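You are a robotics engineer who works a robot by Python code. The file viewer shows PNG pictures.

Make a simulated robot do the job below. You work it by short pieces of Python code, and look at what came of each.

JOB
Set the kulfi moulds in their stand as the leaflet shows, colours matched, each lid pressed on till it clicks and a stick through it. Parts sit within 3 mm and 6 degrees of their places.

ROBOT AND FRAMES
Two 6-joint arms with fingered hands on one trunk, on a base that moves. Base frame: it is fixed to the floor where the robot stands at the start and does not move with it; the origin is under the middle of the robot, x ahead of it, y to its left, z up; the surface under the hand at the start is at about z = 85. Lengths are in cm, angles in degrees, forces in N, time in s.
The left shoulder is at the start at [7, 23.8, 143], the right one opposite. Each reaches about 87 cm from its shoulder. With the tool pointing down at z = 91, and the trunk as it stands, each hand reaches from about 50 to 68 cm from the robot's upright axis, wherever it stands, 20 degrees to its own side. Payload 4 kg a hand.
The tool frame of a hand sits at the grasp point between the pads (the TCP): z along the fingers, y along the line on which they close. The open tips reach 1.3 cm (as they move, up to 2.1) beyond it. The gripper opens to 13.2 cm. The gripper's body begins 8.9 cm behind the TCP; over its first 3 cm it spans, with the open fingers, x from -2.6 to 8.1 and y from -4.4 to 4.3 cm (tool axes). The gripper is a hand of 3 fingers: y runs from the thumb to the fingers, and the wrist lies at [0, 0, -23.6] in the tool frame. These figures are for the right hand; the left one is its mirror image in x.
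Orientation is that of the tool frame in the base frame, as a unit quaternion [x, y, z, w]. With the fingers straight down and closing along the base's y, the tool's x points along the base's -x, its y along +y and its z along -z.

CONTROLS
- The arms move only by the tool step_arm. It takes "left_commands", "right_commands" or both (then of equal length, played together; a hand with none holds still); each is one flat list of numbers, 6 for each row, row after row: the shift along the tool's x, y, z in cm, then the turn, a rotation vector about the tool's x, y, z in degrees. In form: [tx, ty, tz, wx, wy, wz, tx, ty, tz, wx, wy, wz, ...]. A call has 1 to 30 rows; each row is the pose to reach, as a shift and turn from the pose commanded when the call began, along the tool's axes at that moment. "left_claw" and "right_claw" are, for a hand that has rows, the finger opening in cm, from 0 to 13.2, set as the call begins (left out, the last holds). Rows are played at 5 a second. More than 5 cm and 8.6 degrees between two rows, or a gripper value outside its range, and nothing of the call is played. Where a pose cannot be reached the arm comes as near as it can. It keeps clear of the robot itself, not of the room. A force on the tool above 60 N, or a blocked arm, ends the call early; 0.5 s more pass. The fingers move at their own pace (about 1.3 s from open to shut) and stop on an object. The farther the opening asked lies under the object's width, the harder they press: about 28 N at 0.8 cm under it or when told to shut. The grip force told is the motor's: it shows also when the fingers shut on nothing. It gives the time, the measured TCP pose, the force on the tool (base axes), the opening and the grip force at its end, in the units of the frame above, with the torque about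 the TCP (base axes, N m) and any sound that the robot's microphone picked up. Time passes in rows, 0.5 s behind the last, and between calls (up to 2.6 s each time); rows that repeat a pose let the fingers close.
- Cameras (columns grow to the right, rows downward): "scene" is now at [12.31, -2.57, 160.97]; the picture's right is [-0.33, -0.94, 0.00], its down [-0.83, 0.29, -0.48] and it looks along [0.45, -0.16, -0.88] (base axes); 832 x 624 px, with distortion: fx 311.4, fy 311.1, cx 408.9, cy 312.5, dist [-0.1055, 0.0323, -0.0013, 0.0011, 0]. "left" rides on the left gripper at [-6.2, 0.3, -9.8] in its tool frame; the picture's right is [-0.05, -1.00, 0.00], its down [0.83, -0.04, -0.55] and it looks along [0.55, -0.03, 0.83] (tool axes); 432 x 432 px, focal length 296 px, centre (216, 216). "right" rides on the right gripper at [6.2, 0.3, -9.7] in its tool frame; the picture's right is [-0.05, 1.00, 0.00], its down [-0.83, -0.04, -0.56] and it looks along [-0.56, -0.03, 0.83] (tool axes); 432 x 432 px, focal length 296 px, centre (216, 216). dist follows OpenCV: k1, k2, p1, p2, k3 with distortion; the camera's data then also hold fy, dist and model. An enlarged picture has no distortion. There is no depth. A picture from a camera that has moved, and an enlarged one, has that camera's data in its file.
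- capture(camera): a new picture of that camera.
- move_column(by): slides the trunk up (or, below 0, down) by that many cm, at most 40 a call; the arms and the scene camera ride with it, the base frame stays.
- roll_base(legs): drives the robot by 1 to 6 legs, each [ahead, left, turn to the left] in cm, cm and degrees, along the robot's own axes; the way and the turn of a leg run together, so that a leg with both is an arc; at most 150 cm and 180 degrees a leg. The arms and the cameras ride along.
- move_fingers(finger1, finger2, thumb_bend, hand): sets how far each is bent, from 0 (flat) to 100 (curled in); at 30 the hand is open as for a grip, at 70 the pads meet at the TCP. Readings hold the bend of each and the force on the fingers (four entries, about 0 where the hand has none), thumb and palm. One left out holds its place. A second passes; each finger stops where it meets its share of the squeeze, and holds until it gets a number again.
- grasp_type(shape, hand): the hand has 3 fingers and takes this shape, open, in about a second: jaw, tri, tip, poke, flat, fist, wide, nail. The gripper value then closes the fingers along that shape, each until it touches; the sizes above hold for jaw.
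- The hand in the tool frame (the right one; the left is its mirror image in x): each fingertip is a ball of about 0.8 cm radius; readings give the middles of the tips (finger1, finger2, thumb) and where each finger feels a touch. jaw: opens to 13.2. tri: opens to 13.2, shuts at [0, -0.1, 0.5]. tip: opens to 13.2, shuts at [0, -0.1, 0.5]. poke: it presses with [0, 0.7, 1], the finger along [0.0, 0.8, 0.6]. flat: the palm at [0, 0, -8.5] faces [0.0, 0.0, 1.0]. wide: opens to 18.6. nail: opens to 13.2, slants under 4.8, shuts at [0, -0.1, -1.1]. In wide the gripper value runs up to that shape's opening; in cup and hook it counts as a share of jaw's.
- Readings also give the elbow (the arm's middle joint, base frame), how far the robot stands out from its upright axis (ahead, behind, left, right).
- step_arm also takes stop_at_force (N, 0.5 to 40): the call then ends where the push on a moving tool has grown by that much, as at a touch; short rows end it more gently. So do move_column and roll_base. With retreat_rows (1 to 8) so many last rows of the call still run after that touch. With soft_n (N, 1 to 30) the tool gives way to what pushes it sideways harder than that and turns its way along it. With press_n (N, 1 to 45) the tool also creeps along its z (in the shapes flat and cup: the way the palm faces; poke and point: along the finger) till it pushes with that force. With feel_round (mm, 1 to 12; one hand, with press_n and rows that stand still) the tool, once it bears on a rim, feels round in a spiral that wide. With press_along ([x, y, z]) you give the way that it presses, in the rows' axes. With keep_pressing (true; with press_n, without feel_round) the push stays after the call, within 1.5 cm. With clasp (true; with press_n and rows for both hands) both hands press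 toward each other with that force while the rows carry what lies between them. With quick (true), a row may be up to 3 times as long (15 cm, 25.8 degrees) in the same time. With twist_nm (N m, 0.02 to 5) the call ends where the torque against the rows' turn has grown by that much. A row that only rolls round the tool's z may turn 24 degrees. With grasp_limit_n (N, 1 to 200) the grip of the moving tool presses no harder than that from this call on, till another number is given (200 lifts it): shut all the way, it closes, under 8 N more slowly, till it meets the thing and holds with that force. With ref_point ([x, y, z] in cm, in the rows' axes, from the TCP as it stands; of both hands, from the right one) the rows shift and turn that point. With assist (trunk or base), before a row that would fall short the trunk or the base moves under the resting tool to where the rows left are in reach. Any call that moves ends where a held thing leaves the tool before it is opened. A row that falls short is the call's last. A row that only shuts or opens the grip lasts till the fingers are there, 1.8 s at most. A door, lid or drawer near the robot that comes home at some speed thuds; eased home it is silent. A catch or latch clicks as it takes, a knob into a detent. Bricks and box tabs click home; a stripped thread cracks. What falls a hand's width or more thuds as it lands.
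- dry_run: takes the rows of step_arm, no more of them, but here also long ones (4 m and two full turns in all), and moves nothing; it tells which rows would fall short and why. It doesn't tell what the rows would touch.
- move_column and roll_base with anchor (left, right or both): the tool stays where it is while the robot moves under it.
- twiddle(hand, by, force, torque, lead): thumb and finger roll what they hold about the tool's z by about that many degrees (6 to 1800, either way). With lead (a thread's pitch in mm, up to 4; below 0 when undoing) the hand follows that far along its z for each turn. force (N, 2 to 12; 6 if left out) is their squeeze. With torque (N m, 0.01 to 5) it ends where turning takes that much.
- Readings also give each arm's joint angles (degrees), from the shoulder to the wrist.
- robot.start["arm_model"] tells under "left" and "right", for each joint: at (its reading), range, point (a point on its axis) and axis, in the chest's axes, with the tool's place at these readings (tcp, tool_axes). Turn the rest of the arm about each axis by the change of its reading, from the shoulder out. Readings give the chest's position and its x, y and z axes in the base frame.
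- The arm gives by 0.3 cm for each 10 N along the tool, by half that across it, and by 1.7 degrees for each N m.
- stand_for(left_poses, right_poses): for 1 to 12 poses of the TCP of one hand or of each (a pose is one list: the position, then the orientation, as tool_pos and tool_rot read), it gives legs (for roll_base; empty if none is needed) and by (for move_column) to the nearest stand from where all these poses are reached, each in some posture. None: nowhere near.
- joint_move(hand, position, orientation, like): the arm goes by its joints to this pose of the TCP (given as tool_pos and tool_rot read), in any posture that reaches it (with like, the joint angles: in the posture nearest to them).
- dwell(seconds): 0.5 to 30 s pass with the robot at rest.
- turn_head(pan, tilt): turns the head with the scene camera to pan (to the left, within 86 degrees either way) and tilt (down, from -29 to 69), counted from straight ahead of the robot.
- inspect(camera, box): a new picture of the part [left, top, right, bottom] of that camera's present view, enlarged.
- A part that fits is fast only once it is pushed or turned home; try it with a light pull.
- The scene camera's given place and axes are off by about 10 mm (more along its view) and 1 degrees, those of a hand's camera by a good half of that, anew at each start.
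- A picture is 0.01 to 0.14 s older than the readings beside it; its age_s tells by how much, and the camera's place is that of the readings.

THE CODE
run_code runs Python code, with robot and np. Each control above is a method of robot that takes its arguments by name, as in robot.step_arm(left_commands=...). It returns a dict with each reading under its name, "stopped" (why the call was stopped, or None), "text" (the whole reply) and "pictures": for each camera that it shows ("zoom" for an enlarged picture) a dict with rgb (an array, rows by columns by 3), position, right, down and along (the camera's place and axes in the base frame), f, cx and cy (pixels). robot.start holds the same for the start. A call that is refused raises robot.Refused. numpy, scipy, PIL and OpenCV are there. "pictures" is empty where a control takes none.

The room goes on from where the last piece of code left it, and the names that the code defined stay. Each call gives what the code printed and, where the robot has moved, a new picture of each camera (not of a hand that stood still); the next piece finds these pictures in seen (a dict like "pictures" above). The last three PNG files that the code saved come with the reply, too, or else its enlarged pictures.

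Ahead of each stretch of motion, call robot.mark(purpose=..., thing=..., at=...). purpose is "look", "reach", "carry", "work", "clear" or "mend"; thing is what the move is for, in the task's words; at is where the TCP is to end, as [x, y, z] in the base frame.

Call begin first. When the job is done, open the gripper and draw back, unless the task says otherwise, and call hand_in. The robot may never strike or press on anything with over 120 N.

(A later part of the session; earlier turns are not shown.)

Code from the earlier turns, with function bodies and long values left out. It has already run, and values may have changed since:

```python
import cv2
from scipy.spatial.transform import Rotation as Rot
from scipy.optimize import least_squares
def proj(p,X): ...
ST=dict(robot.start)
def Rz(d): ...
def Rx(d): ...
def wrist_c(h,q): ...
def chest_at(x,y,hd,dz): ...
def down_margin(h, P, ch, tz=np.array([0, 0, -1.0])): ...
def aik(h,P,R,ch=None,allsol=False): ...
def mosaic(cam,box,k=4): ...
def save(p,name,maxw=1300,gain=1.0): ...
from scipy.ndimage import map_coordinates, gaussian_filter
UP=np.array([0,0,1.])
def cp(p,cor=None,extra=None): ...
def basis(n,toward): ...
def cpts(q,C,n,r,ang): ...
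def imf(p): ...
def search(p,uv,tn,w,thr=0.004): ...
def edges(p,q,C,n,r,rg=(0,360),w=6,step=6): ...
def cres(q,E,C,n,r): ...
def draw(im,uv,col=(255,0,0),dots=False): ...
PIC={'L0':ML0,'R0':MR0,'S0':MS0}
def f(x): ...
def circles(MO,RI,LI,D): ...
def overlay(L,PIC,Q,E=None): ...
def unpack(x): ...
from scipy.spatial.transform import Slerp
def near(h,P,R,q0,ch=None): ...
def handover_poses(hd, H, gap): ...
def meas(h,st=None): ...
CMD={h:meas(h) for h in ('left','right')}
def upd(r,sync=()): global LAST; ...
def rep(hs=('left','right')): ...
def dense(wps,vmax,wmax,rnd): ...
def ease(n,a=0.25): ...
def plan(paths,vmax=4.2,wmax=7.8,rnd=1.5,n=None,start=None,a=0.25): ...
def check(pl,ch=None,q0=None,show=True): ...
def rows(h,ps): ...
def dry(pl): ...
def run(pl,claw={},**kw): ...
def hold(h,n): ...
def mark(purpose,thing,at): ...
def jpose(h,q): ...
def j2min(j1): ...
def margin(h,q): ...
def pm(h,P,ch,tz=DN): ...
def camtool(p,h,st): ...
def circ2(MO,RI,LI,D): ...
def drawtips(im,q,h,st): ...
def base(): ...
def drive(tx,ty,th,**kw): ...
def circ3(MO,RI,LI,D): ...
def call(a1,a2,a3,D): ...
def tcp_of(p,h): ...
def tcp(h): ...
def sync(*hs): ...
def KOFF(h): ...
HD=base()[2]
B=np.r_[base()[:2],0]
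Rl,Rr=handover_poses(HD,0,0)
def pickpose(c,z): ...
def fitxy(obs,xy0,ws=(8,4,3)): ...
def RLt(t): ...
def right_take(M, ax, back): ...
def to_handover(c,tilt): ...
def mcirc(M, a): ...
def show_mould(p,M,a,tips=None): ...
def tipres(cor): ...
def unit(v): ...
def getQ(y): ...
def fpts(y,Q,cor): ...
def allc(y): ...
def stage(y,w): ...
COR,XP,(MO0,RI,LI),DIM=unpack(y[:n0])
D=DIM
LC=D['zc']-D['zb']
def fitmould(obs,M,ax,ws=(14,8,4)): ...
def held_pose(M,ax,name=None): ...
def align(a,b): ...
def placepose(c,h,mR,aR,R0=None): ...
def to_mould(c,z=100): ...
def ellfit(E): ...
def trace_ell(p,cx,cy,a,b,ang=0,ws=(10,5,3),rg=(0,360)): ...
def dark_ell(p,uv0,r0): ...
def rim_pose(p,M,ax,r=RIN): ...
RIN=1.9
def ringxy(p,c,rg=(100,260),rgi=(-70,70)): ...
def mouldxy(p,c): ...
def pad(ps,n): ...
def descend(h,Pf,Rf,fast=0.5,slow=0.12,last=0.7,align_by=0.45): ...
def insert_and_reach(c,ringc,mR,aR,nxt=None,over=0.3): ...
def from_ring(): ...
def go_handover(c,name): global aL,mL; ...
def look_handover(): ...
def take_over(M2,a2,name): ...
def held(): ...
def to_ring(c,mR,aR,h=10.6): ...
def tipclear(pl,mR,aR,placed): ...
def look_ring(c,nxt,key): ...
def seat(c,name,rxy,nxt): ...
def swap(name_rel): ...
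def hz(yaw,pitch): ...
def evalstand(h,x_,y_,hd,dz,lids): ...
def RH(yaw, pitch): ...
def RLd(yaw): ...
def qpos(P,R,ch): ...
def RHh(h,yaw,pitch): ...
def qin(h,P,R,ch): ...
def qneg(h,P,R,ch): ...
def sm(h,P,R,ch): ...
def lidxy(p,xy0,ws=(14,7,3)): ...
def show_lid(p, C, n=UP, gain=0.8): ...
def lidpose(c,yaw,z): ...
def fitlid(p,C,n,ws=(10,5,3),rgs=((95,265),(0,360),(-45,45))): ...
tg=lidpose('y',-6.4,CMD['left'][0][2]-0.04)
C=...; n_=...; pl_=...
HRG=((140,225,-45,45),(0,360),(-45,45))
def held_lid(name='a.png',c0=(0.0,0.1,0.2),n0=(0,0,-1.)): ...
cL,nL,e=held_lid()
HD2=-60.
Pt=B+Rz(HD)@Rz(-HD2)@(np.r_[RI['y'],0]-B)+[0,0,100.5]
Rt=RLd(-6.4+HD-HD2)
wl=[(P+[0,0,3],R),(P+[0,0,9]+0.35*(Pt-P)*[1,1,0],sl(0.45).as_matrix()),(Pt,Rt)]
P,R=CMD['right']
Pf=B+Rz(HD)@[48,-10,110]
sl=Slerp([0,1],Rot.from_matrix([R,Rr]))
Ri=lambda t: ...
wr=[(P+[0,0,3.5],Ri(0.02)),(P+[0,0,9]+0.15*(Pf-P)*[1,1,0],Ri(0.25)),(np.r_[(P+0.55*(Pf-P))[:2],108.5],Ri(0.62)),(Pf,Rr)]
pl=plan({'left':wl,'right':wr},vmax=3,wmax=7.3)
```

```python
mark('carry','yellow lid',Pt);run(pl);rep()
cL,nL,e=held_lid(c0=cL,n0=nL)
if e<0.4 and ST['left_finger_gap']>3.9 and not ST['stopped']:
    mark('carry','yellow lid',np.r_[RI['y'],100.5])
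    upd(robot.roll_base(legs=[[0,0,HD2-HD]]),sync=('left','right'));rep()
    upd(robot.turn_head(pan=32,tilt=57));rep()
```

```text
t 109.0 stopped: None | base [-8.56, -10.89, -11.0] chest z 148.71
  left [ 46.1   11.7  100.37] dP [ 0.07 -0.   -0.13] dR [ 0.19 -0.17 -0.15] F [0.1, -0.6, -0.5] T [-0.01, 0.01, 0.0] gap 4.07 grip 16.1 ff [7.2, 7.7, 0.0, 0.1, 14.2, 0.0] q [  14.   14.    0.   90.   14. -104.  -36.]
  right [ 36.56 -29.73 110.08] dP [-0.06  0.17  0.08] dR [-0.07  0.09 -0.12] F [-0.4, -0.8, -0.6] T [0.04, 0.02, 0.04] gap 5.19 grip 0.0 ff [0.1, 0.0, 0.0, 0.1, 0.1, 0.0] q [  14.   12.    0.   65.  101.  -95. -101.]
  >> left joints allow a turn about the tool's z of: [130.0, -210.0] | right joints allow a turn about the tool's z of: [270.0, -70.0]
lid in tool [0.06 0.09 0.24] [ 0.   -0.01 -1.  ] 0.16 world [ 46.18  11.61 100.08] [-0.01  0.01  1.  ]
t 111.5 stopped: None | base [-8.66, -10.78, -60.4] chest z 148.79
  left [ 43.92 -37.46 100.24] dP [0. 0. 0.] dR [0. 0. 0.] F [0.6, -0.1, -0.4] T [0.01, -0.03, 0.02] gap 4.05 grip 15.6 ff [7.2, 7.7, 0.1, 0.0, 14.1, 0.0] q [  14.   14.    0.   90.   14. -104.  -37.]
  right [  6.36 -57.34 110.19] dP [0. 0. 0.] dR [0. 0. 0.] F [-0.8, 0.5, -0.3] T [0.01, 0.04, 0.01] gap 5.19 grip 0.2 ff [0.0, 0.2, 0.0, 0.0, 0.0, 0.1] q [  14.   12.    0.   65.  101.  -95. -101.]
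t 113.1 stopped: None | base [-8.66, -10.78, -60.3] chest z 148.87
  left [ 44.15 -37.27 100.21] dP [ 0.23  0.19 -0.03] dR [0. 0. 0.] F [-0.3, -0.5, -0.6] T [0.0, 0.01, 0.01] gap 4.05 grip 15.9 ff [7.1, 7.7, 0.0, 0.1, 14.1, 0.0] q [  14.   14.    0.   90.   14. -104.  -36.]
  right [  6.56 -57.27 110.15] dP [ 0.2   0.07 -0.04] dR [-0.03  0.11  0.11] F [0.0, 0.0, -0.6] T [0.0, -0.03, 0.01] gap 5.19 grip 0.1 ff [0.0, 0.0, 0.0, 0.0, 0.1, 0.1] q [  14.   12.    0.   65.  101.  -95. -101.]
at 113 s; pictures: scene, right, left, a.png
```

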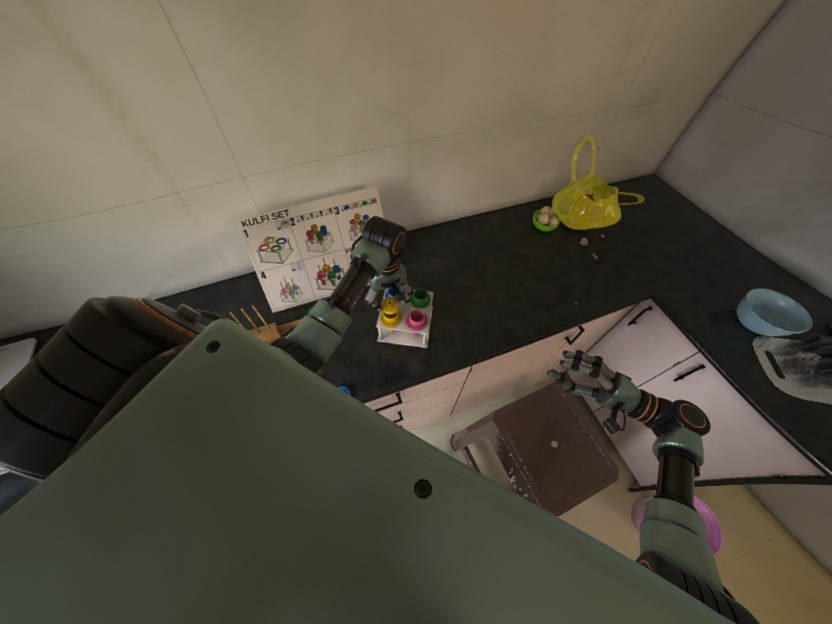

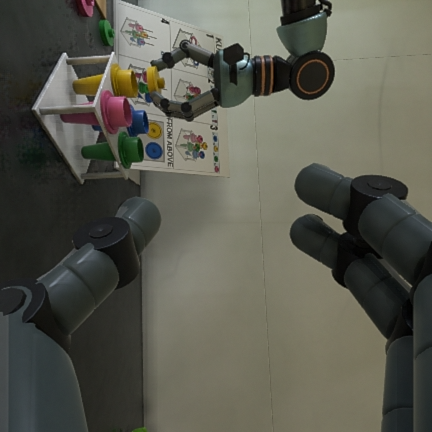

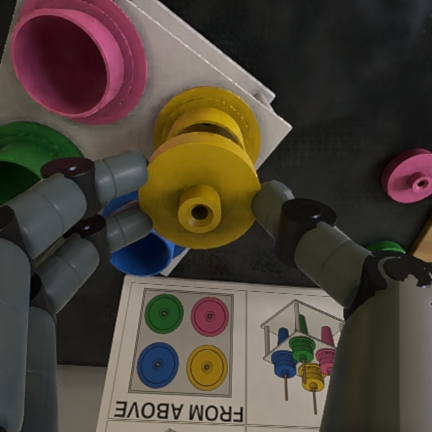

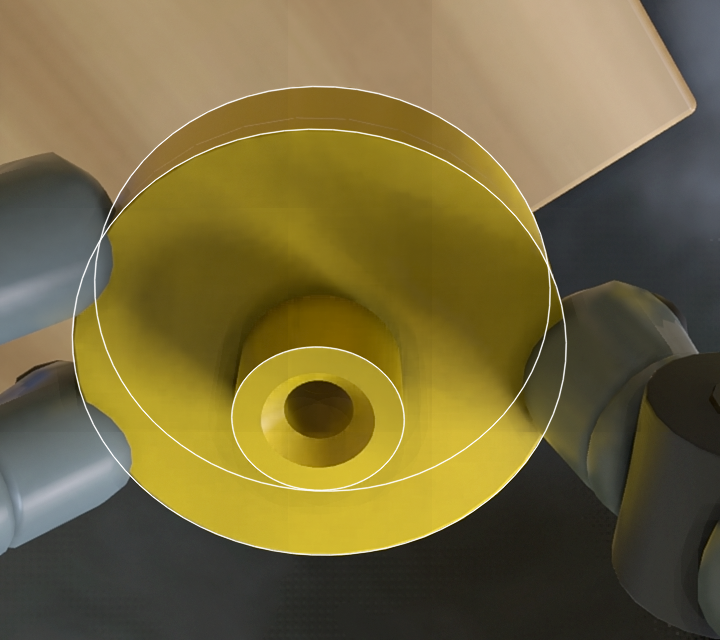

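```python
ML16=mosaic('left',[0,0,300,280],4);MR16=mosaic('right',[30,45,190,185],6);PIC.update(L16=ML16,R16=MR16)
cL,nL,e=held_lid(None,cL,nL)
ZM=D['zr']+LC
Mp,ap,e,n_=rim_pose(ML16,np.r_[RI['p'],ZM],UP);print('pink rim',Mp,ap,e,n_)
def show_seat(p,M):
    q=cp(p);im=np.clip(255*(p['rgb']/255.)**0.8,0,255).astype(np.uint8)
    for dz,r_,rg in ((0,RIN,(-180,181)),(0,2.03,(-70,71)),(-(LC-0.2),2.5,(-100,101)),(-LC,3.11,(-100,101))):draw(im,proj(q,cpts(q,M+[0,0,dz],UP,r_,np.arange(*rg,5))),(255,255,255))
    return im
im=show_seat(ML16,np.r_[RI['y'],Mp[2]]);q=cp(ML16)
for dz,r_ in ((0,RIN),(-(LC-0.2),2.5),(-LC,3.11)):draw(im,proj(q,cpts(q,Mp+[0,0,dz],UP,r_,np.arange(0,361,5))),(255,255,255))
save(im,'a.png');save(np.rot90(MR16['rgb']).copy(),'b.png',gain=1.3)
```

```text
lid in tool [0.08 0.09 0.24] [ 0.   -0.01 -1.  ] 0.22 world [ 44.19 -37.42 100.13] [0.   0.01 1.  ]
pink rim [ 39.52 -43.15  96.11] [ 0. -0.  1.] 0.15 90
at 113 s; pictures: a.png, b.png
```

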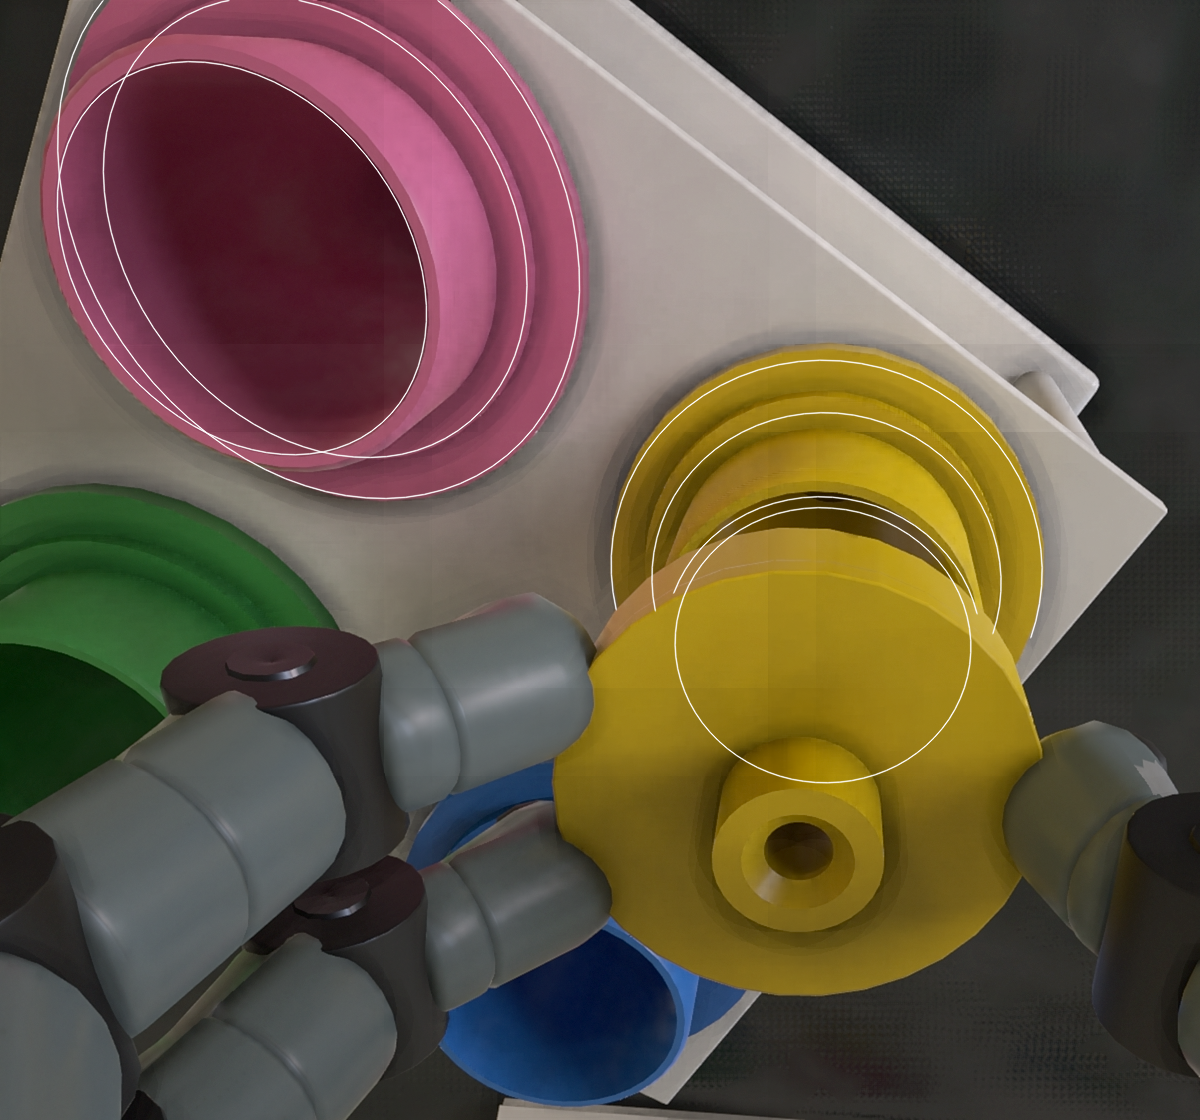

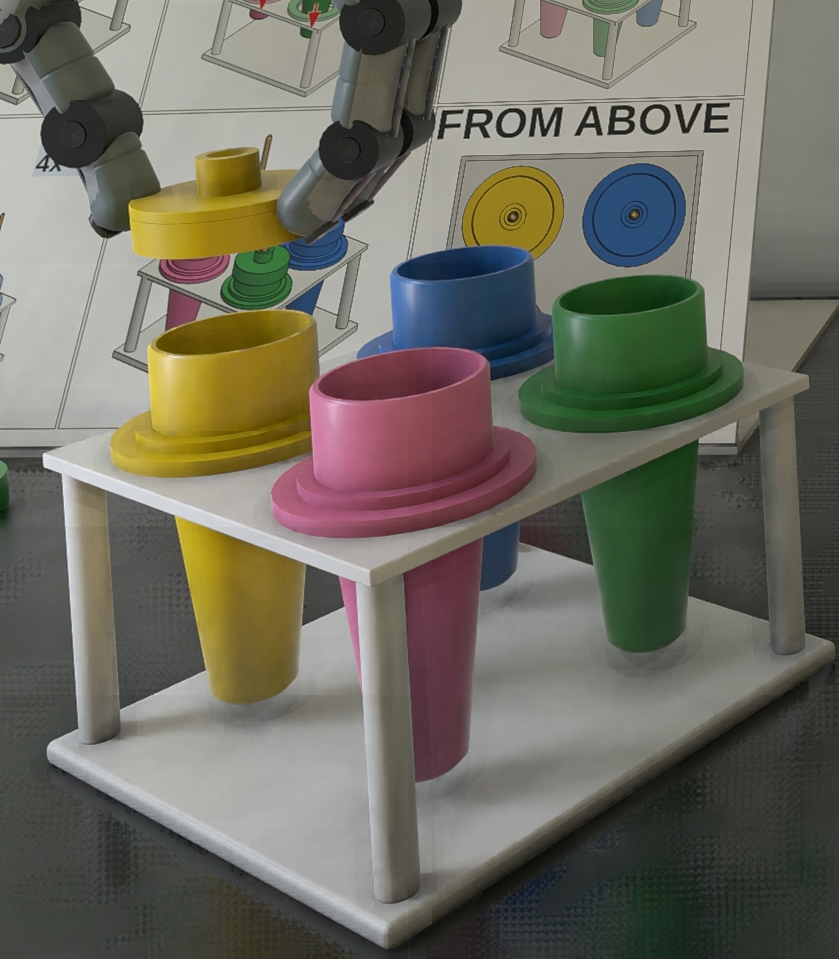

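```python
def fit_seat(p,xy,z,ws=(18,9,4),arc=45):
    obs=[(p,z,RIN,(-arc,arc)),(p,z-(LC-0.22),2.07,(-60,60))]
    return obs
def near_rim(p,xy,z,arc=42):
    """inner edge of the near rim: bright rim -> dark inside, walking inward"""
    q=cp(p);F=imf(p).sum(2);C=np.r_[xy,z];ang=np.arange(-arc,arc+1,3.);rs=np.arange(RIN+0.45,RIN-0.4,-0.005)
    uv=np.array([proj(q,cpts(q,C,UP,r_,ang)) for r_ in rs]).transpose(1,0,2);pr=map_coordinates(F,[uv[...,1],uv[...,0]],order=1,mode='nearest');g=pr[:,:-6]-pr[:,6:]
    j=g.argmax(1)+3;E=uv[np.arange(len(ang)),j]
    s=least_squares(lambda a:cres(q,E,np.r_[a,z],UP,RIN),xy,loss='cauchy');return s.x,round(float(np.median(np.abs(s.fun))),2),E
xy,e,E=near_rim(ML16,RI['y'],Mp[2]);print('yellow mouth',xy,e)
im=show_seat(ML16,np.r_[xy,Mp[2]]);draw(im,E,(255,0,0),True);save(cv2.resize(im[320:700,580:1070],None,fx=2,fy=2,interpolation=cv2.INTER_CUBIC),'a.png')
P,R=tcp_of(ML16,'left');Cl=P+R@cL;print('lid',Cl,'offset to go',np.r_[xy,Mp[2]]-Cl)
im=show_lid(MR16,Cl,R@nL);q=cp(MR16)
for c,M_ in (('y',np.r_[xy,Mp[2]]),('p',Mp)):draw(im,proj(q,cpts(q,M_,UP,2.05,np.arange(0,361,5))),(255,255,255))
save(cv2.resize(np.rot90(im)[120:540,80:560].copy(),None,fx=2.5,fy=2.5,interpolation=cv2.INTER_CUBIC),'b.png')
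```

```text
yellow mouth [ 44.12 -37.34] 0.35
lid [ 44.19 -37.42 100.13] offset to go [-0.06  0.08 -4.01]
at 113 s; pictures: a.png, b.png
```

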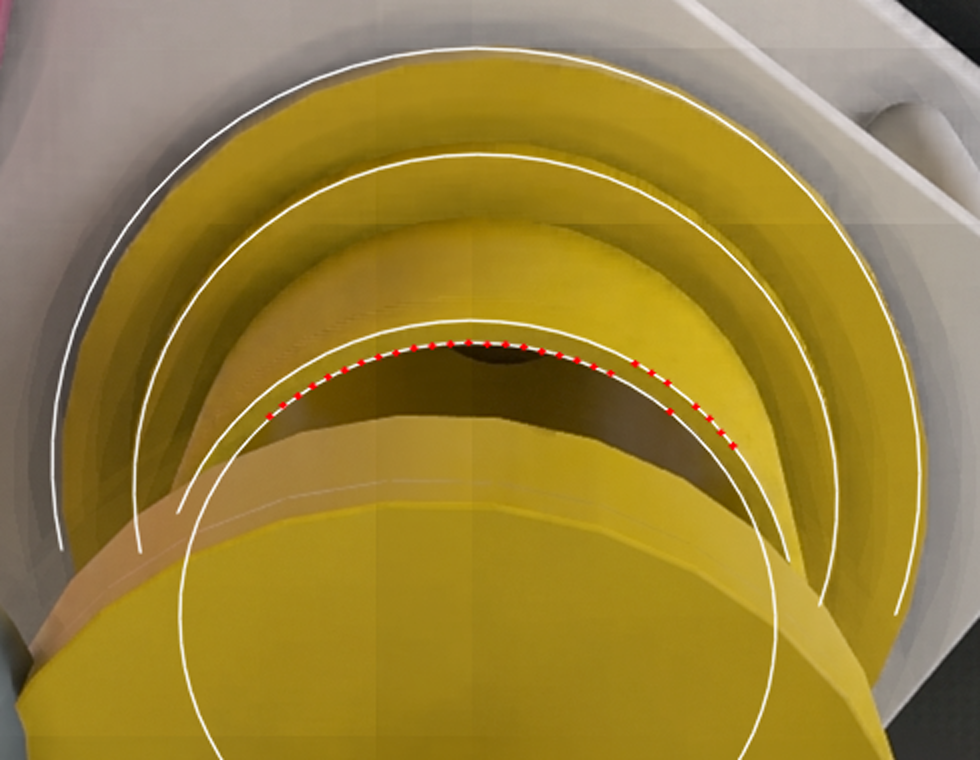

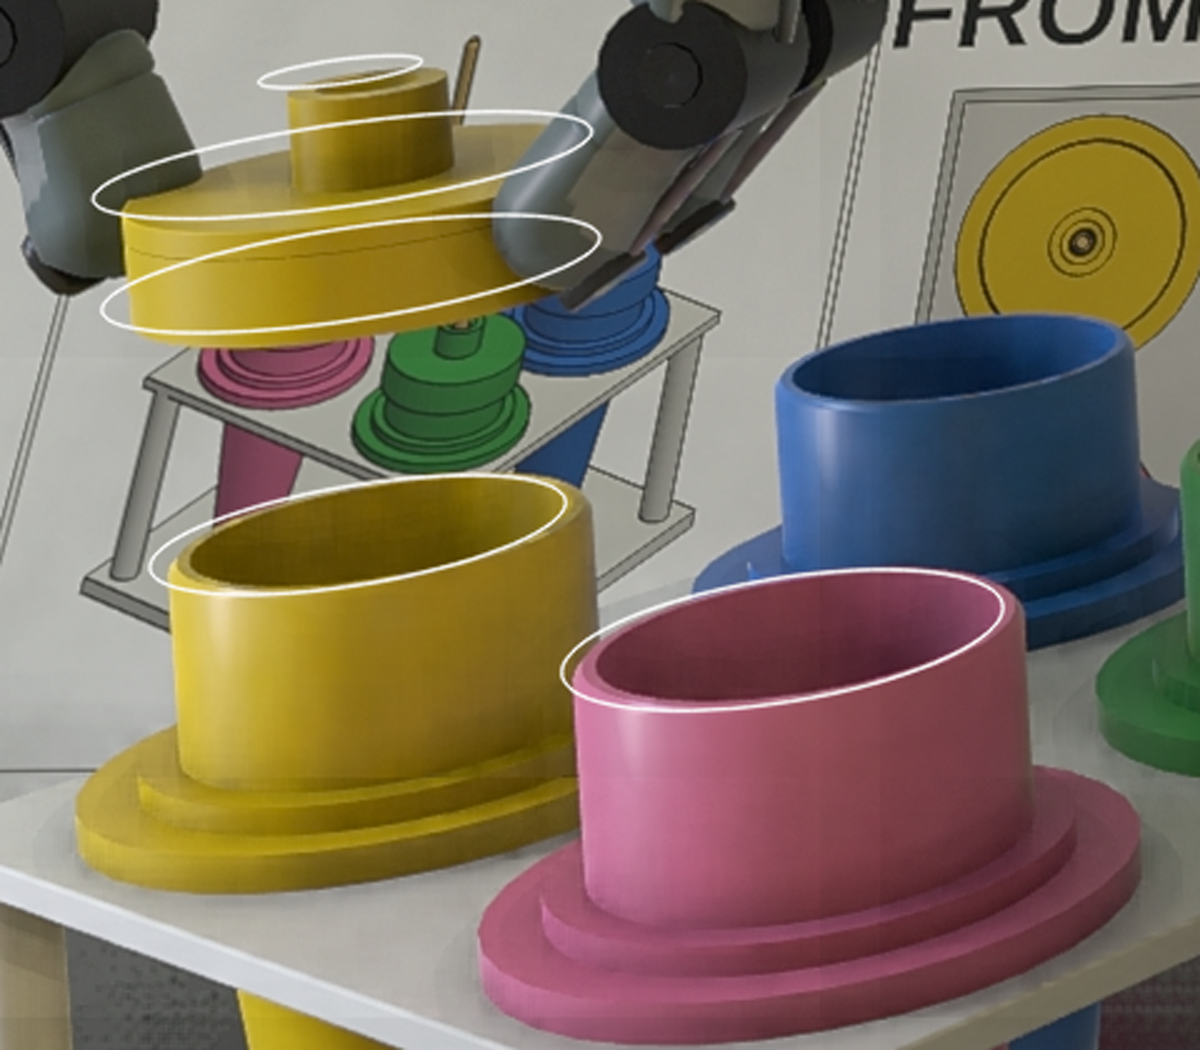

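```python
def lid_target(xy,ztop,cL,nL,yaw=-6.4):
    R0=RLd(yaw);R=align(R0@nL,UP)@R0;return np.r_[xy,ztop]-R@cL,R
def side(name='b.png',box=(70,45,175,175)):
    p=mosaic('right',list(box),6);save(cv2.resize(np.rot90(p['rgb']).copy(),None,fx=1.5,fy=1.5,interpolation=cv2.INTER_CUBIC),name,gain=1.4);return p
sync('left');SEAT={'y':xy+[0,0.01]}
Pf,Rf=lid_target(SEAT['y'],Mp[2]+0.1,cL,nL)
pl={'left':descend('left',Pf,Rf,fast=0.5,slow=0.12,last=1.3,align_by=0.5)};check(pl)
mark('carry','yellow lid',Pf);run(pl,stop_at_force=4);rep(['left']);print(tcp('left')[0],Pf)
c2,n2,e=held_lid('a.png',cL,nL);side();
```

```text
left 17 rows; margin 12.1 min [  14.   12.    0.   83.   11. -103.  -38.] max [ 14.  14.   0.  88.  13. -98. -37.] step 0.8
t 116.8 stopped: stopped in row 16 (left hand): the force on the tool changed by as much as was asked; the commanded pose now lies on the row's line, as far along as the tool got | base [-8.66, -10.78, -60.3] chest z 148.87
  left [ 43.98 -37.18  96.75] dP [0. 0. 0.] dR [0. 0. 0.] F [-0.1, 0.4, 1.3] T [0.08, 0.0, -0.01] gap 4.05 grip 15.7 ff [7.1, 7.7, 0.1, 0.0, 15.0, 0.0] q [ 14.  13.   0.  84.  12. -98. -38.]
  >> left joints allow a turn about the tool's z of: [130.0, -210.0] | heard: snap | stopped in row 16 (left hand): the force on the tool changed by as much as was asked; the commanded pose now lies on the row's line, as far along as the tool got
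[ 44.06 -37.29  96.87] [ 44.06 -37.23  96.45]
lid in tool [0.08 0.08 0.24] [ 0.01 -0.01 -1.  ] 0.21 world [ 44.13 -37.37  96.63] [0.01 0.   1.  ]
at 117 s; pictures: scene, left, a.png, b.png
```

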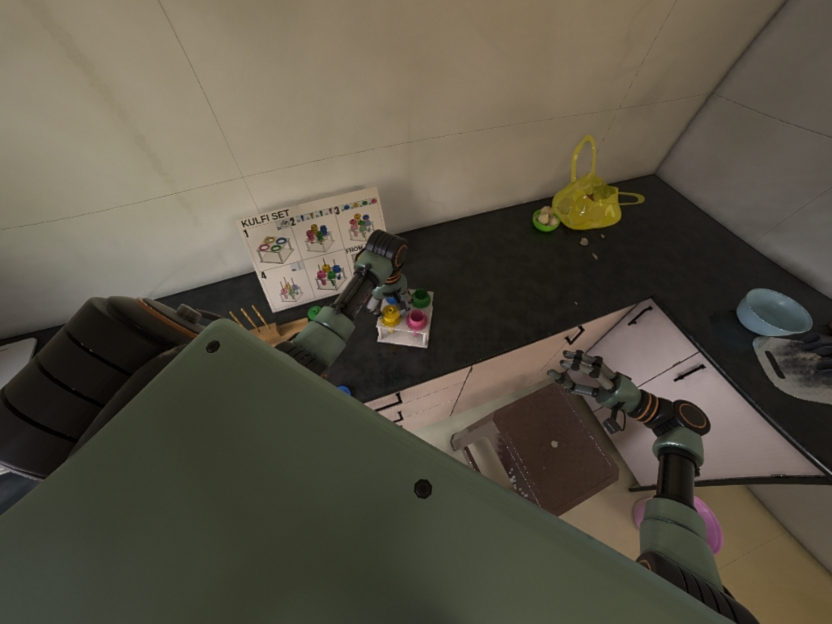

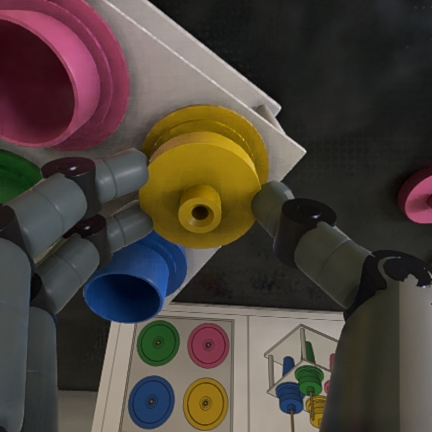

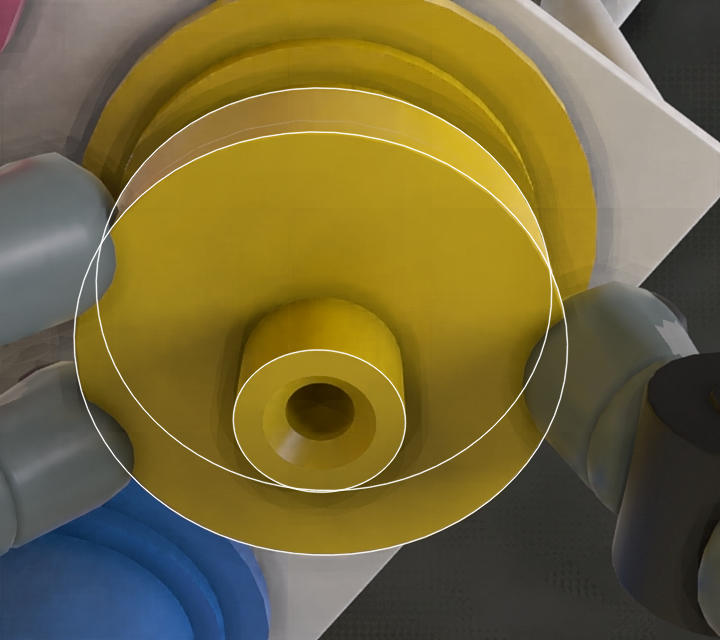

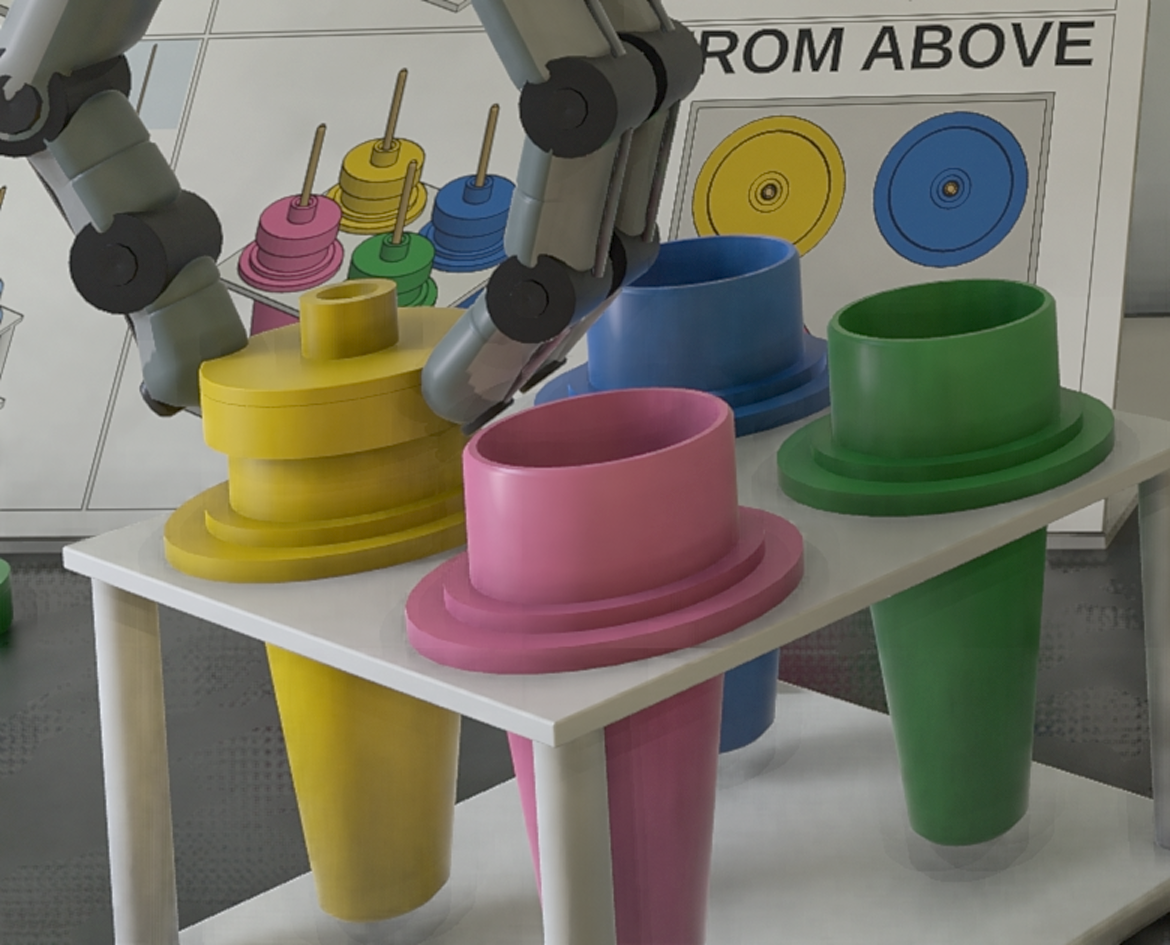

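```python
SB=(70,45,175,175)
s0=mosaic('right',list(SB),6);z0=tcp('left')[0]
mark('work','yellow lid',CMD['left'][0]-[0,0,0.3])
sync('left');P,R=CMD['left']
pl={'left':[(P-[0,0,0.12*i],R) for i in range(1,8)]}
run(pl,stop_at_force=12);rep(['left']);print(z0,tcp('left')[0])
c2,n2,e=held_lid(None,cL,nL);s1=mosaic('right',list(SB),6)
sync('left');P,R=CMD['left']
run({'left':[(P+[0,0,0.25],R),(P+[0,0,0.5],R)]});rep(['left']);s2=mosaic('right',list(SB),6)
save(np.hstack([np.rot90(s['rgb'])[120:630,10:380] for s in (s0,s1,s2)]).copy(),'a.png',gain=1.4)
```

```text
t 118.9 stopped: stopped in row 7 (left hand): the force on the tool changed by as much as was asked; the commanded pose now lies on the row's line, as far along as the tool got | base [-8.66, -10.78, -60.3] chest z 148.75
  left [ 44.   -37.35  96.73] dP [0. 0. 0.] dR [0. 0. 0.] F [0.6, 0.2, 4.4] T [0.09, 0.0, -0.01] gap 4.08 grip 15.9 ff [8.1, 8.4, 0.0, 0.0, 16.5, 0.0] q [ 14.  13.   0.  84.  12. -98. -38.]
  >> left joints allow a turn about the tool's z of: [130.0, -210.0] | stopped in row 7 (left hand): the force on the tool changed by as much as was asked; the commanded pose now lies on the row's line, as far along as the tool got
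[ 44.06 -37.29  96.87] [ 44.05 -37.33  96.78]
lid in tool [0.07 0.04 0.17] [ 0.01 -0.01 -1.  ] 0.23 world [ 44.11 -37.38  96.62] [ 0. -0.  1.]
t 119.9 stopped: None | base [-8.66, -10.78, -60.3] chest z 148.79
  left [ 43.96 -37.1   97.14] dP [-0.09  0.23 -0.14] dR [-0.02  0.17  0.07] F [-0.2, -1.1, 0.2] T [-0.01, -0.01, -0.02] gap 4.07 grip 15.9 ff [7.3, 7.8, 0.0, 0.0, 14.2, 0.1] q [ 14.  13.   0.  84.  12. -99. -38.]
  >> left joints allow a turn about the tool's z of: [130.0, -210.0]
at 120 s; pictures: scene, a.png
```

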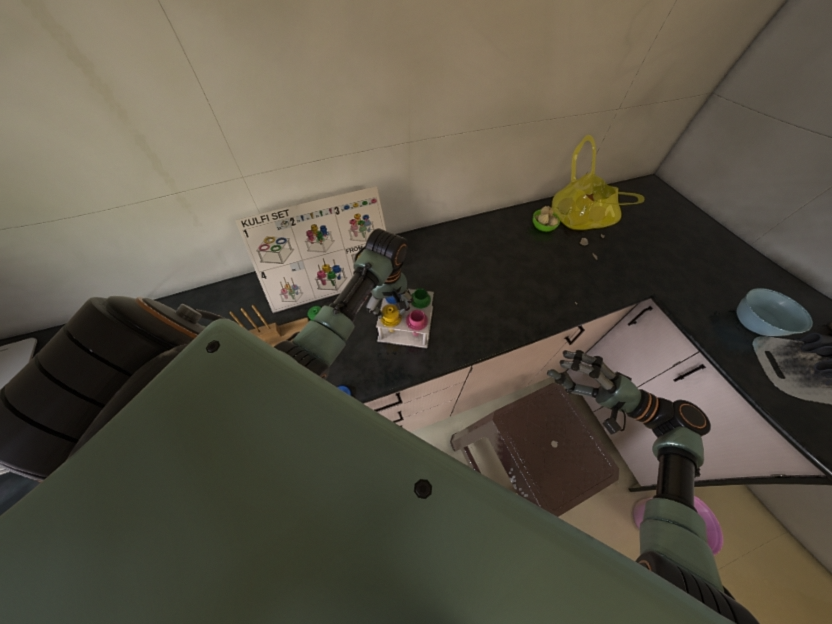

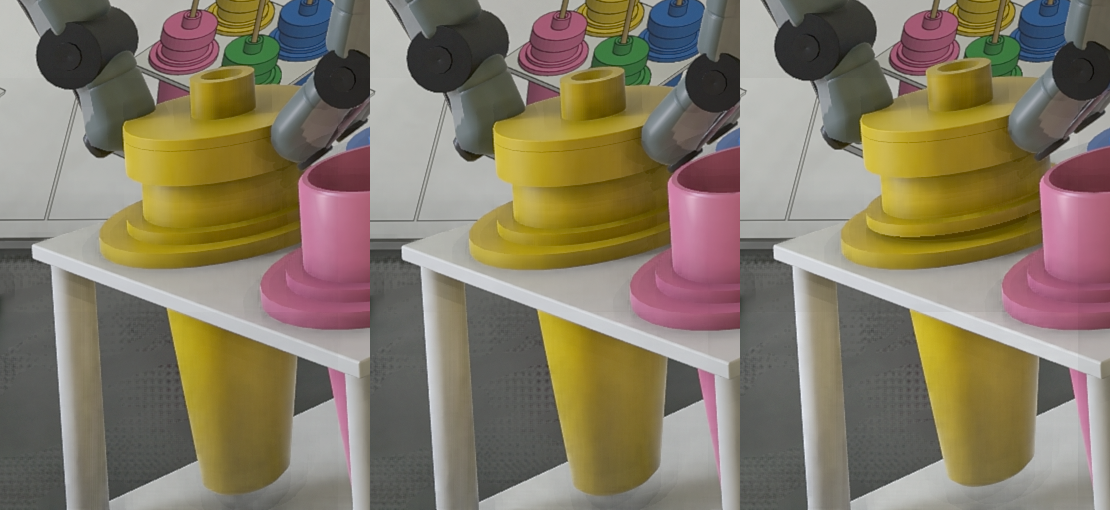

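```python
def setback_and_release(name,dz=0.4):
    sync('left');P,R=CMD['left'];mark('work',name,P-[0,0,dz])
    run({'left':[(P-[0,0,dz*0.6],R),(P-[0,0,dz],R)]});rep(['left'])
    mark('clear',name,CMD['left'][0]);run(hold('left',1),{'left':5.8});rep(['left'])
def to_lid(c,yaw,name,zh=91.0):
    sync('left');P,R=CMD['left'];Pf,Rf=lidpose(c,yaw,zh);sl=Slerp([0,1],Rot.from_matrix([R,Rf]));Ri=lambda t:sl(t).as_matrix()
    wp=[(np.r_[P[:2],100.3],R),(np.r_[(P+0.5*(Pf-P))[:2],100.5],Ri(0.5)),(np.r_[(P+0.95*(Pf-P))[:2],95],Ri(0.95)),(Pf,Rf)]
    pl=plan({'left':wp},vmax=3,wmax=7.3,rnd=1.0);ok=check(pl);r=robot.dry_run(left_commands=rows('left',pl['left']))
    print(np.array([a[0] for a in pl['left']])[:7])
    if not ok or 'would fall short' in r['text']:print(r['text']);return False
    mark('reach',name,Pf);run(pl);rep(['left']);return True
def look_lid(c):
    p=mosaic('left',[130,80,290,240],4);best=None
    xy,e=lidxy(p,LI[c],ws=(24,14,7,3));C,n,e2=fitlid(p,np.r_[xy,D['zl']],UP,ws=(6,3));print('lid',c,xy,e,C,n,e2,'was',LI[c]);save(show_lid(p,C,n),'a.png');return C,e2
print(tcp('left')[0])
setback_and_release('yellow lid',0.38);side('b.png')
if to_lid('b',-6.4,'blue lid'):C,e=look_lid('b')
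```

```text
[ 44.05 -37.22  96.99]
t 120.6 stopped: None | base [-8.66, -10.78, -60.3] chest z 148.8
  left [ 44.07 -37.14  96.73] dP [0.02 0.08 0.12] dR [-0.06 -0.13  0.17] F [0.8, 0.3, 2.2] T [0.07, -0.02, -0.03] gap 4.08 grip 15.8 ff [7.4, 8.1, 0.0, 0.0, 15.5, 0.1] q [ 14.  13.   0.  84.  12. -98. -38.]
  >> left joints allow a turn about the tool's z of: [130.0, -210.0]
t 121.7 stopped: None | base [-8.66, -10.78, -60.3] chest z 148.79
  left [ 43.97 -37.26  96.71] dP [-0.08 -0.04  0.1 ] dR [-0.17 -0.12  0.06] F [-0.3, 0.4, 0.4] T [-0.02, -0.02, 0.03] gap 5.73 grip 0.0 ff [0.0, 0.0, 0.0, 0.0, 0.0, 0.1] q [ 14.  13.   0.  84.  12. -98. -38.]
  >> left joints allow a turn about the tool's z of: [130.0, -210.0]
left 13 rows; margin 9.3 min [ -32.   13.    0.   85.   12. -106.  -38.] max [ 14.  31.   0. 120.  27. -80. -21.] step 6.5
[[ 44.01 -37.2   97.65]
 [ 43.95 -37.07  99.34]
 [ 43.16 -35.48 100.32]
 [ 41.84 -32.81 100.38]
 [ 40.51 -30.14 100.43]
 [ 39.19 -27.47 100.44]
 [ 37.95 -24.96  99.65]]
t 124.7 stopped: None | base [-8.66, -10.78, -60.3] chest z 148.73
  left [ 33.27 -15.83  90.83] dP [-0.09 -0.12 -0.17] dR [ 0.1  -0.24  0.21] F [1.1, 0.8, 0.4] T [0.02, -0.01, 0.0] gap 5.75 grip 0.1 ff [0.1, 0.0, 0.1, 0.0, 0.0, 0.0] q [-31.  26.   0. 114.  22. -80. -26.]
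  >> left joints allow a turn about the tool's z of: [140.0, -190.0]
lid b [ 33.34 -15.88] 0.15 [ 33.32 -15.88  86.24] [ 0. -0.  1.] 0.13 was [ 33.35 -15.78]
at 125 s; pictures: scene, left, b.png, a.png
```

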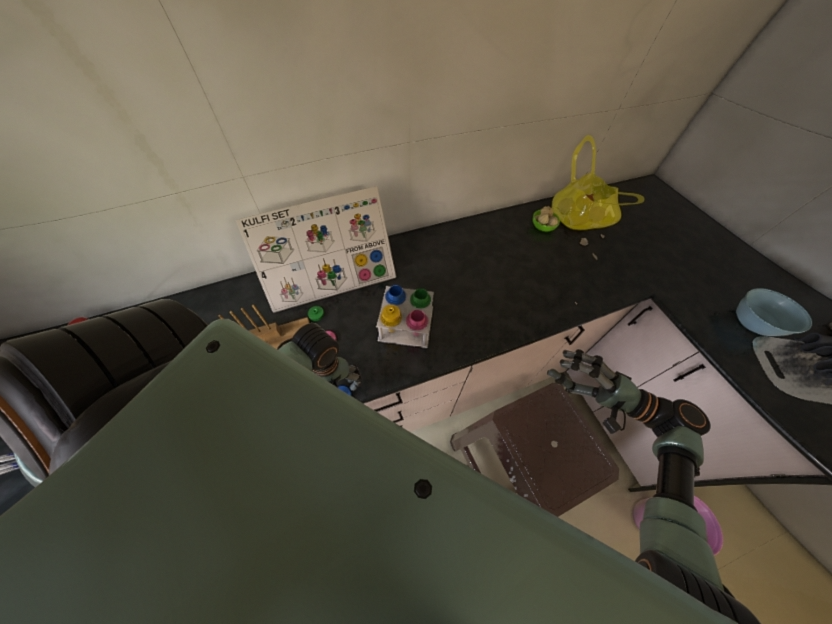

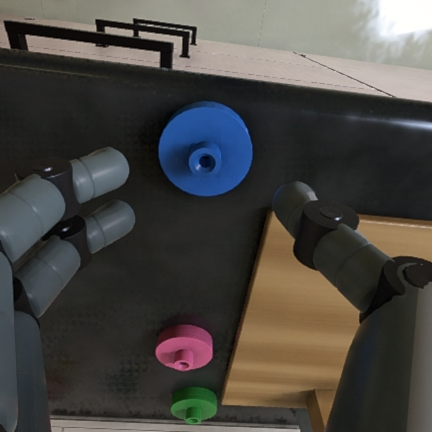

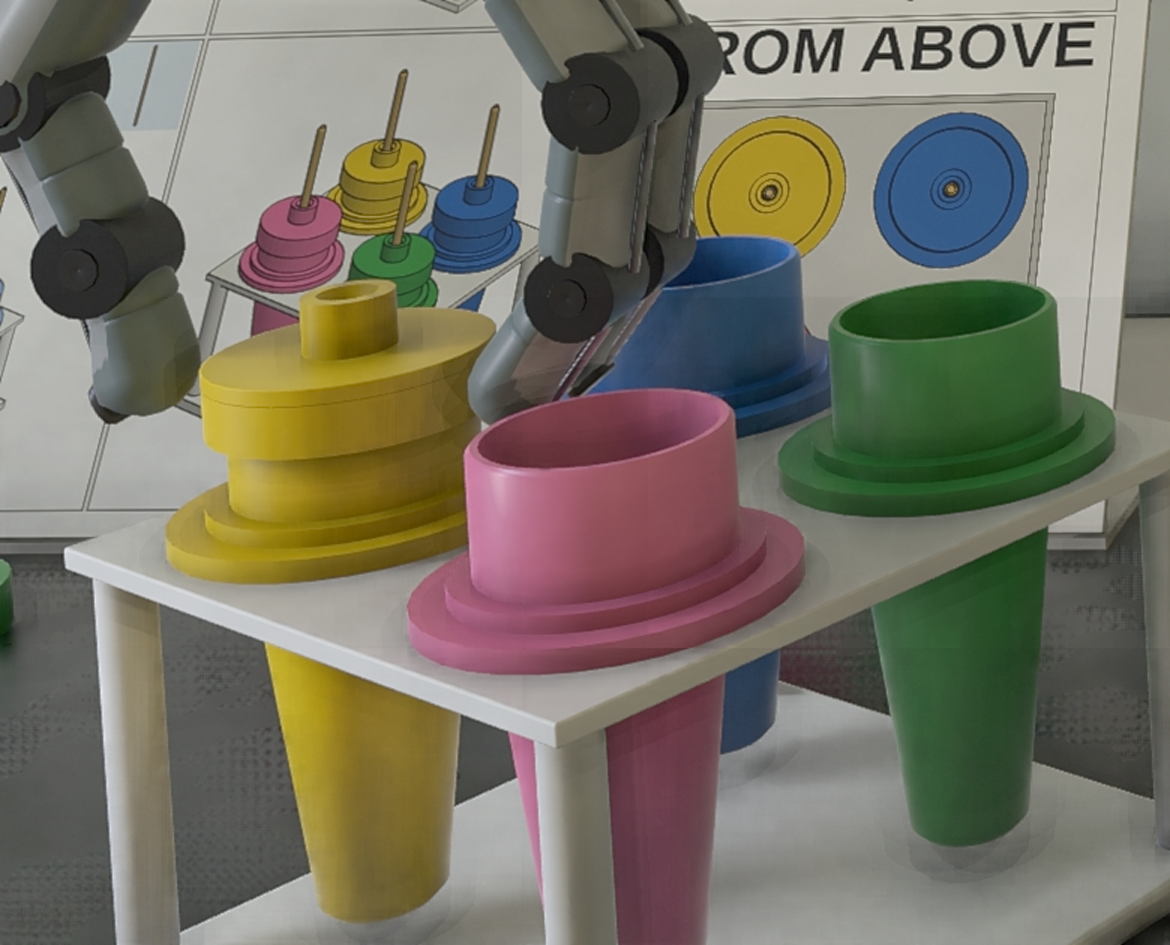

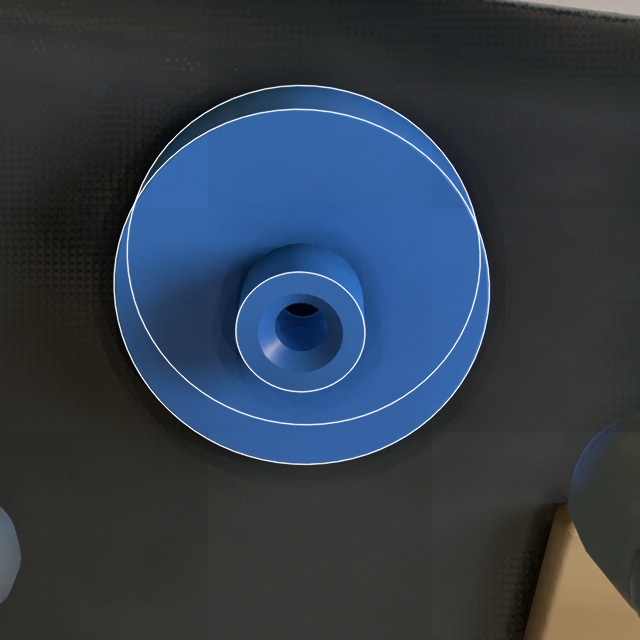

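```python
def grab_lid(c,C,yaw,name):
    global cL,nL
    sync('left');R=RLd(yaw);Pf=C-R@np.array([0.04,0.08,0.12])
    pl={'left':descend('left',Pf,R,fast=0.5,slow=0.12,last=0.35,align_by=0.5)}
    mark('reach',name,Pf);run(pl,stop_at_force=2.5);rep(['left'])
    p=mosaic('left',[120,110,300,270],4);P,Rm=tcp_of(p,'left');C2,n,e=fitlid(p,P+Rm@[0.04,0.08,0.18],UP,ws=(20,12,6,3));ct=Rm.T@(C2-P);print('before closing',ct,e);save(show_lid(p,C2,n),'a.png')
    if e>0.4 or np.hypot(ct[0]-0.04,ct[1]-0.08)>0.35 or not -0.05<ct[2]<0.34:return False
    sync('left');P,Rm=CMD['left'];tg=(P+Rm@[ct[0]-0.04,ct[1]-0.08,0],Rm)
    run({'left':[tg]*6},{'left':0},grasp_limit_n=16);rep(['left'])
    cL,nL,e=held_lid('a.png',(0.05,0.1,ct[2]));ff=ST['left_finger forces']
    return e<0.4 and min(ff[0],ff[1])>3 and ff[4]>8
def lid_over(c,name,via=None):
    sync('left');P,R=CMD['left'];Pf,Rf=lid_target(SEAT0[c],100.3,cL,nL);sl=Slerp([0,1],Rot.from_matrix([R,Rf]));Ri=lambda t:sl(t).as_matrix()
    wp=[(P+[0,0,3],R),(np.r_[(P+0.15*(Pf-P))[:2],95],Ri(0.25)),(np.r_[(P+0.4*(Pf-P))[:2],100.9],Ri(0.6)),(Pf,Rf)]
    pl=plan({'left':wp},vmax=3,wmax=7.3,rnd=1.0);ok=check(pl);r=robot.dry_run(left_commands=rows('left',pl['left']))
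    cl=min(max(np.linalg.norm(a[0][:2]-SEAT0[o])-7.5,a[0][2]-1.45-97.6) for a in pl['left'] for o in 'ypgb');print('clearance',cl)
    if not ok or 'would fall short' in r['text'] or cl<0.9:print(r['text']);return False
    mark('carry',name,Pf);run(pl);rep(['left']);return True
SEAT0={c:RI[c]+[-0.2,-0.07] for c in 'ypgb'}
def look_seat(c):
    global cL,nL
    p=mosaic('left',[120,70,300,270],4);cL,nL,e=held_lid(None,cL,nL);P,R=tcp_of(p,'left');Cl=P+R@cL
    q=cp(p);xy,e,E=near_rim(p,SEAT0[c],96.15);print('mouth',xy,e,'offset',xy-Cl[:2])
    im=show_seat(p,np.r_[xy,96.15]);draw(im,E,(255,0,0),True);save(im,'a.png')
    ps=mosaic('right',list(SB),6);im=show_lid(ps,Cl,R@nL);q=cp(ps);draw(im,proj(q,cpts(q,np.r_[xy,96.15],UP,2.07,np.arange(0,361,5))),(255,255,255))
    save(cv2.resize(np.rot90(im)[:460].copy(),None,fx=1.8,fy=1.8,interpolation=cv2.INTER_CUBIC),'b.png',1500)
    return xy
if grab_lid('b',C,-6.4,'blue lid') and lid_over('b','blue lid'):xy=look_seat('b')
```

```text
t 128.2 stopped: stopped in row 12 (left hand): the force on the tool changed by as much as was asked; the commanded pose now lies on the row's line, as far along as the tool got | base [-8.66, -10.78, -60.3] chest z 148.73
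  left [ 33.29 -15.72  86.44] dP [0. 0. 0.] dR [0. 0. 0.] F [0.8, 0.2, 2.4] T [-0.07, -0.03, 0.04] gap 5.75 grip 0.1 ff [0.1, 2.4, 0.0, 0.0, 0.0, 0.1] q [-29.  22.   0. 104.  20. -74. -31.]
  >> left joints allow a turn about the tool's z of: [140.0, -200.0] | stopped in row 12 (left hand): the force on the tool changed by as much as was asked; the commanded pose now lies on the row's line, as far along as the tool got
before closing [0.1  0.1  0.24] 0.11
t 129.9 stopped: None | base [-8.66, -10.78, -60.3] chest z 148.73
  left [ 33.26 -15.72  86.4 ] dP [ 0.    0.01 -0.18] dR [0.08 0.24 0.07] F [0.5, 0.2, 1.2] T [0.0, -0.03, 0.0] gap 4.13 grip 15.9 ff [7.7, 7.2, 0.0, 0.0, 13.9, 0.0] q [-29.  22.   0. 104.  20. -74. -31.]
  >> left joints allow a turn about the tool's z of: [140.0, -200.0]
lid in tool [0.18 0.2  0.2 ] [-0.  0. -1.] 0.14 world [ 33.36 -15.97  86.24] [0. 0. 1.]
left 16 rows; margin 10.3 min [ -30.   14.    0.   69.   12. -105.  -41.] max [ 28.  29.   0. 115.  28. -76. -24.] step 7.3
clearance 1.4499524695966528
t 133.6 stopped: None | base [-8.66, -10.78, -60.3] chest z 148.84
  left [ 49.65 -41.74 100.32] dP [-0.08  0.03 -0.18] dR [-0.1   0.22  0.21] F [0.6, -0.3, 0.8] T [-0.01, 0.02, 0.04] gap 4.11 grip 16.4 ff [7.2, 7.0, 0.1, 0.0, 13.8, 0.1] q [ 28.  14.   0.  70.  13. -98. -41.]
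  >> left joints allow a turn about the tool's z of: [130.0, -210.0]
lid in tool [0.21 0.19 0.26] [-0.02 -0.01 -1.  ] 0.19 world [ 49.94 -42.07 100.29] [-0.01  0.01  1.  ]
mouth [ 50.04 -42.02] 0.23 offset [0.1  0.06]
at 134 s; pictures: scene, left, a.png, b.png
```

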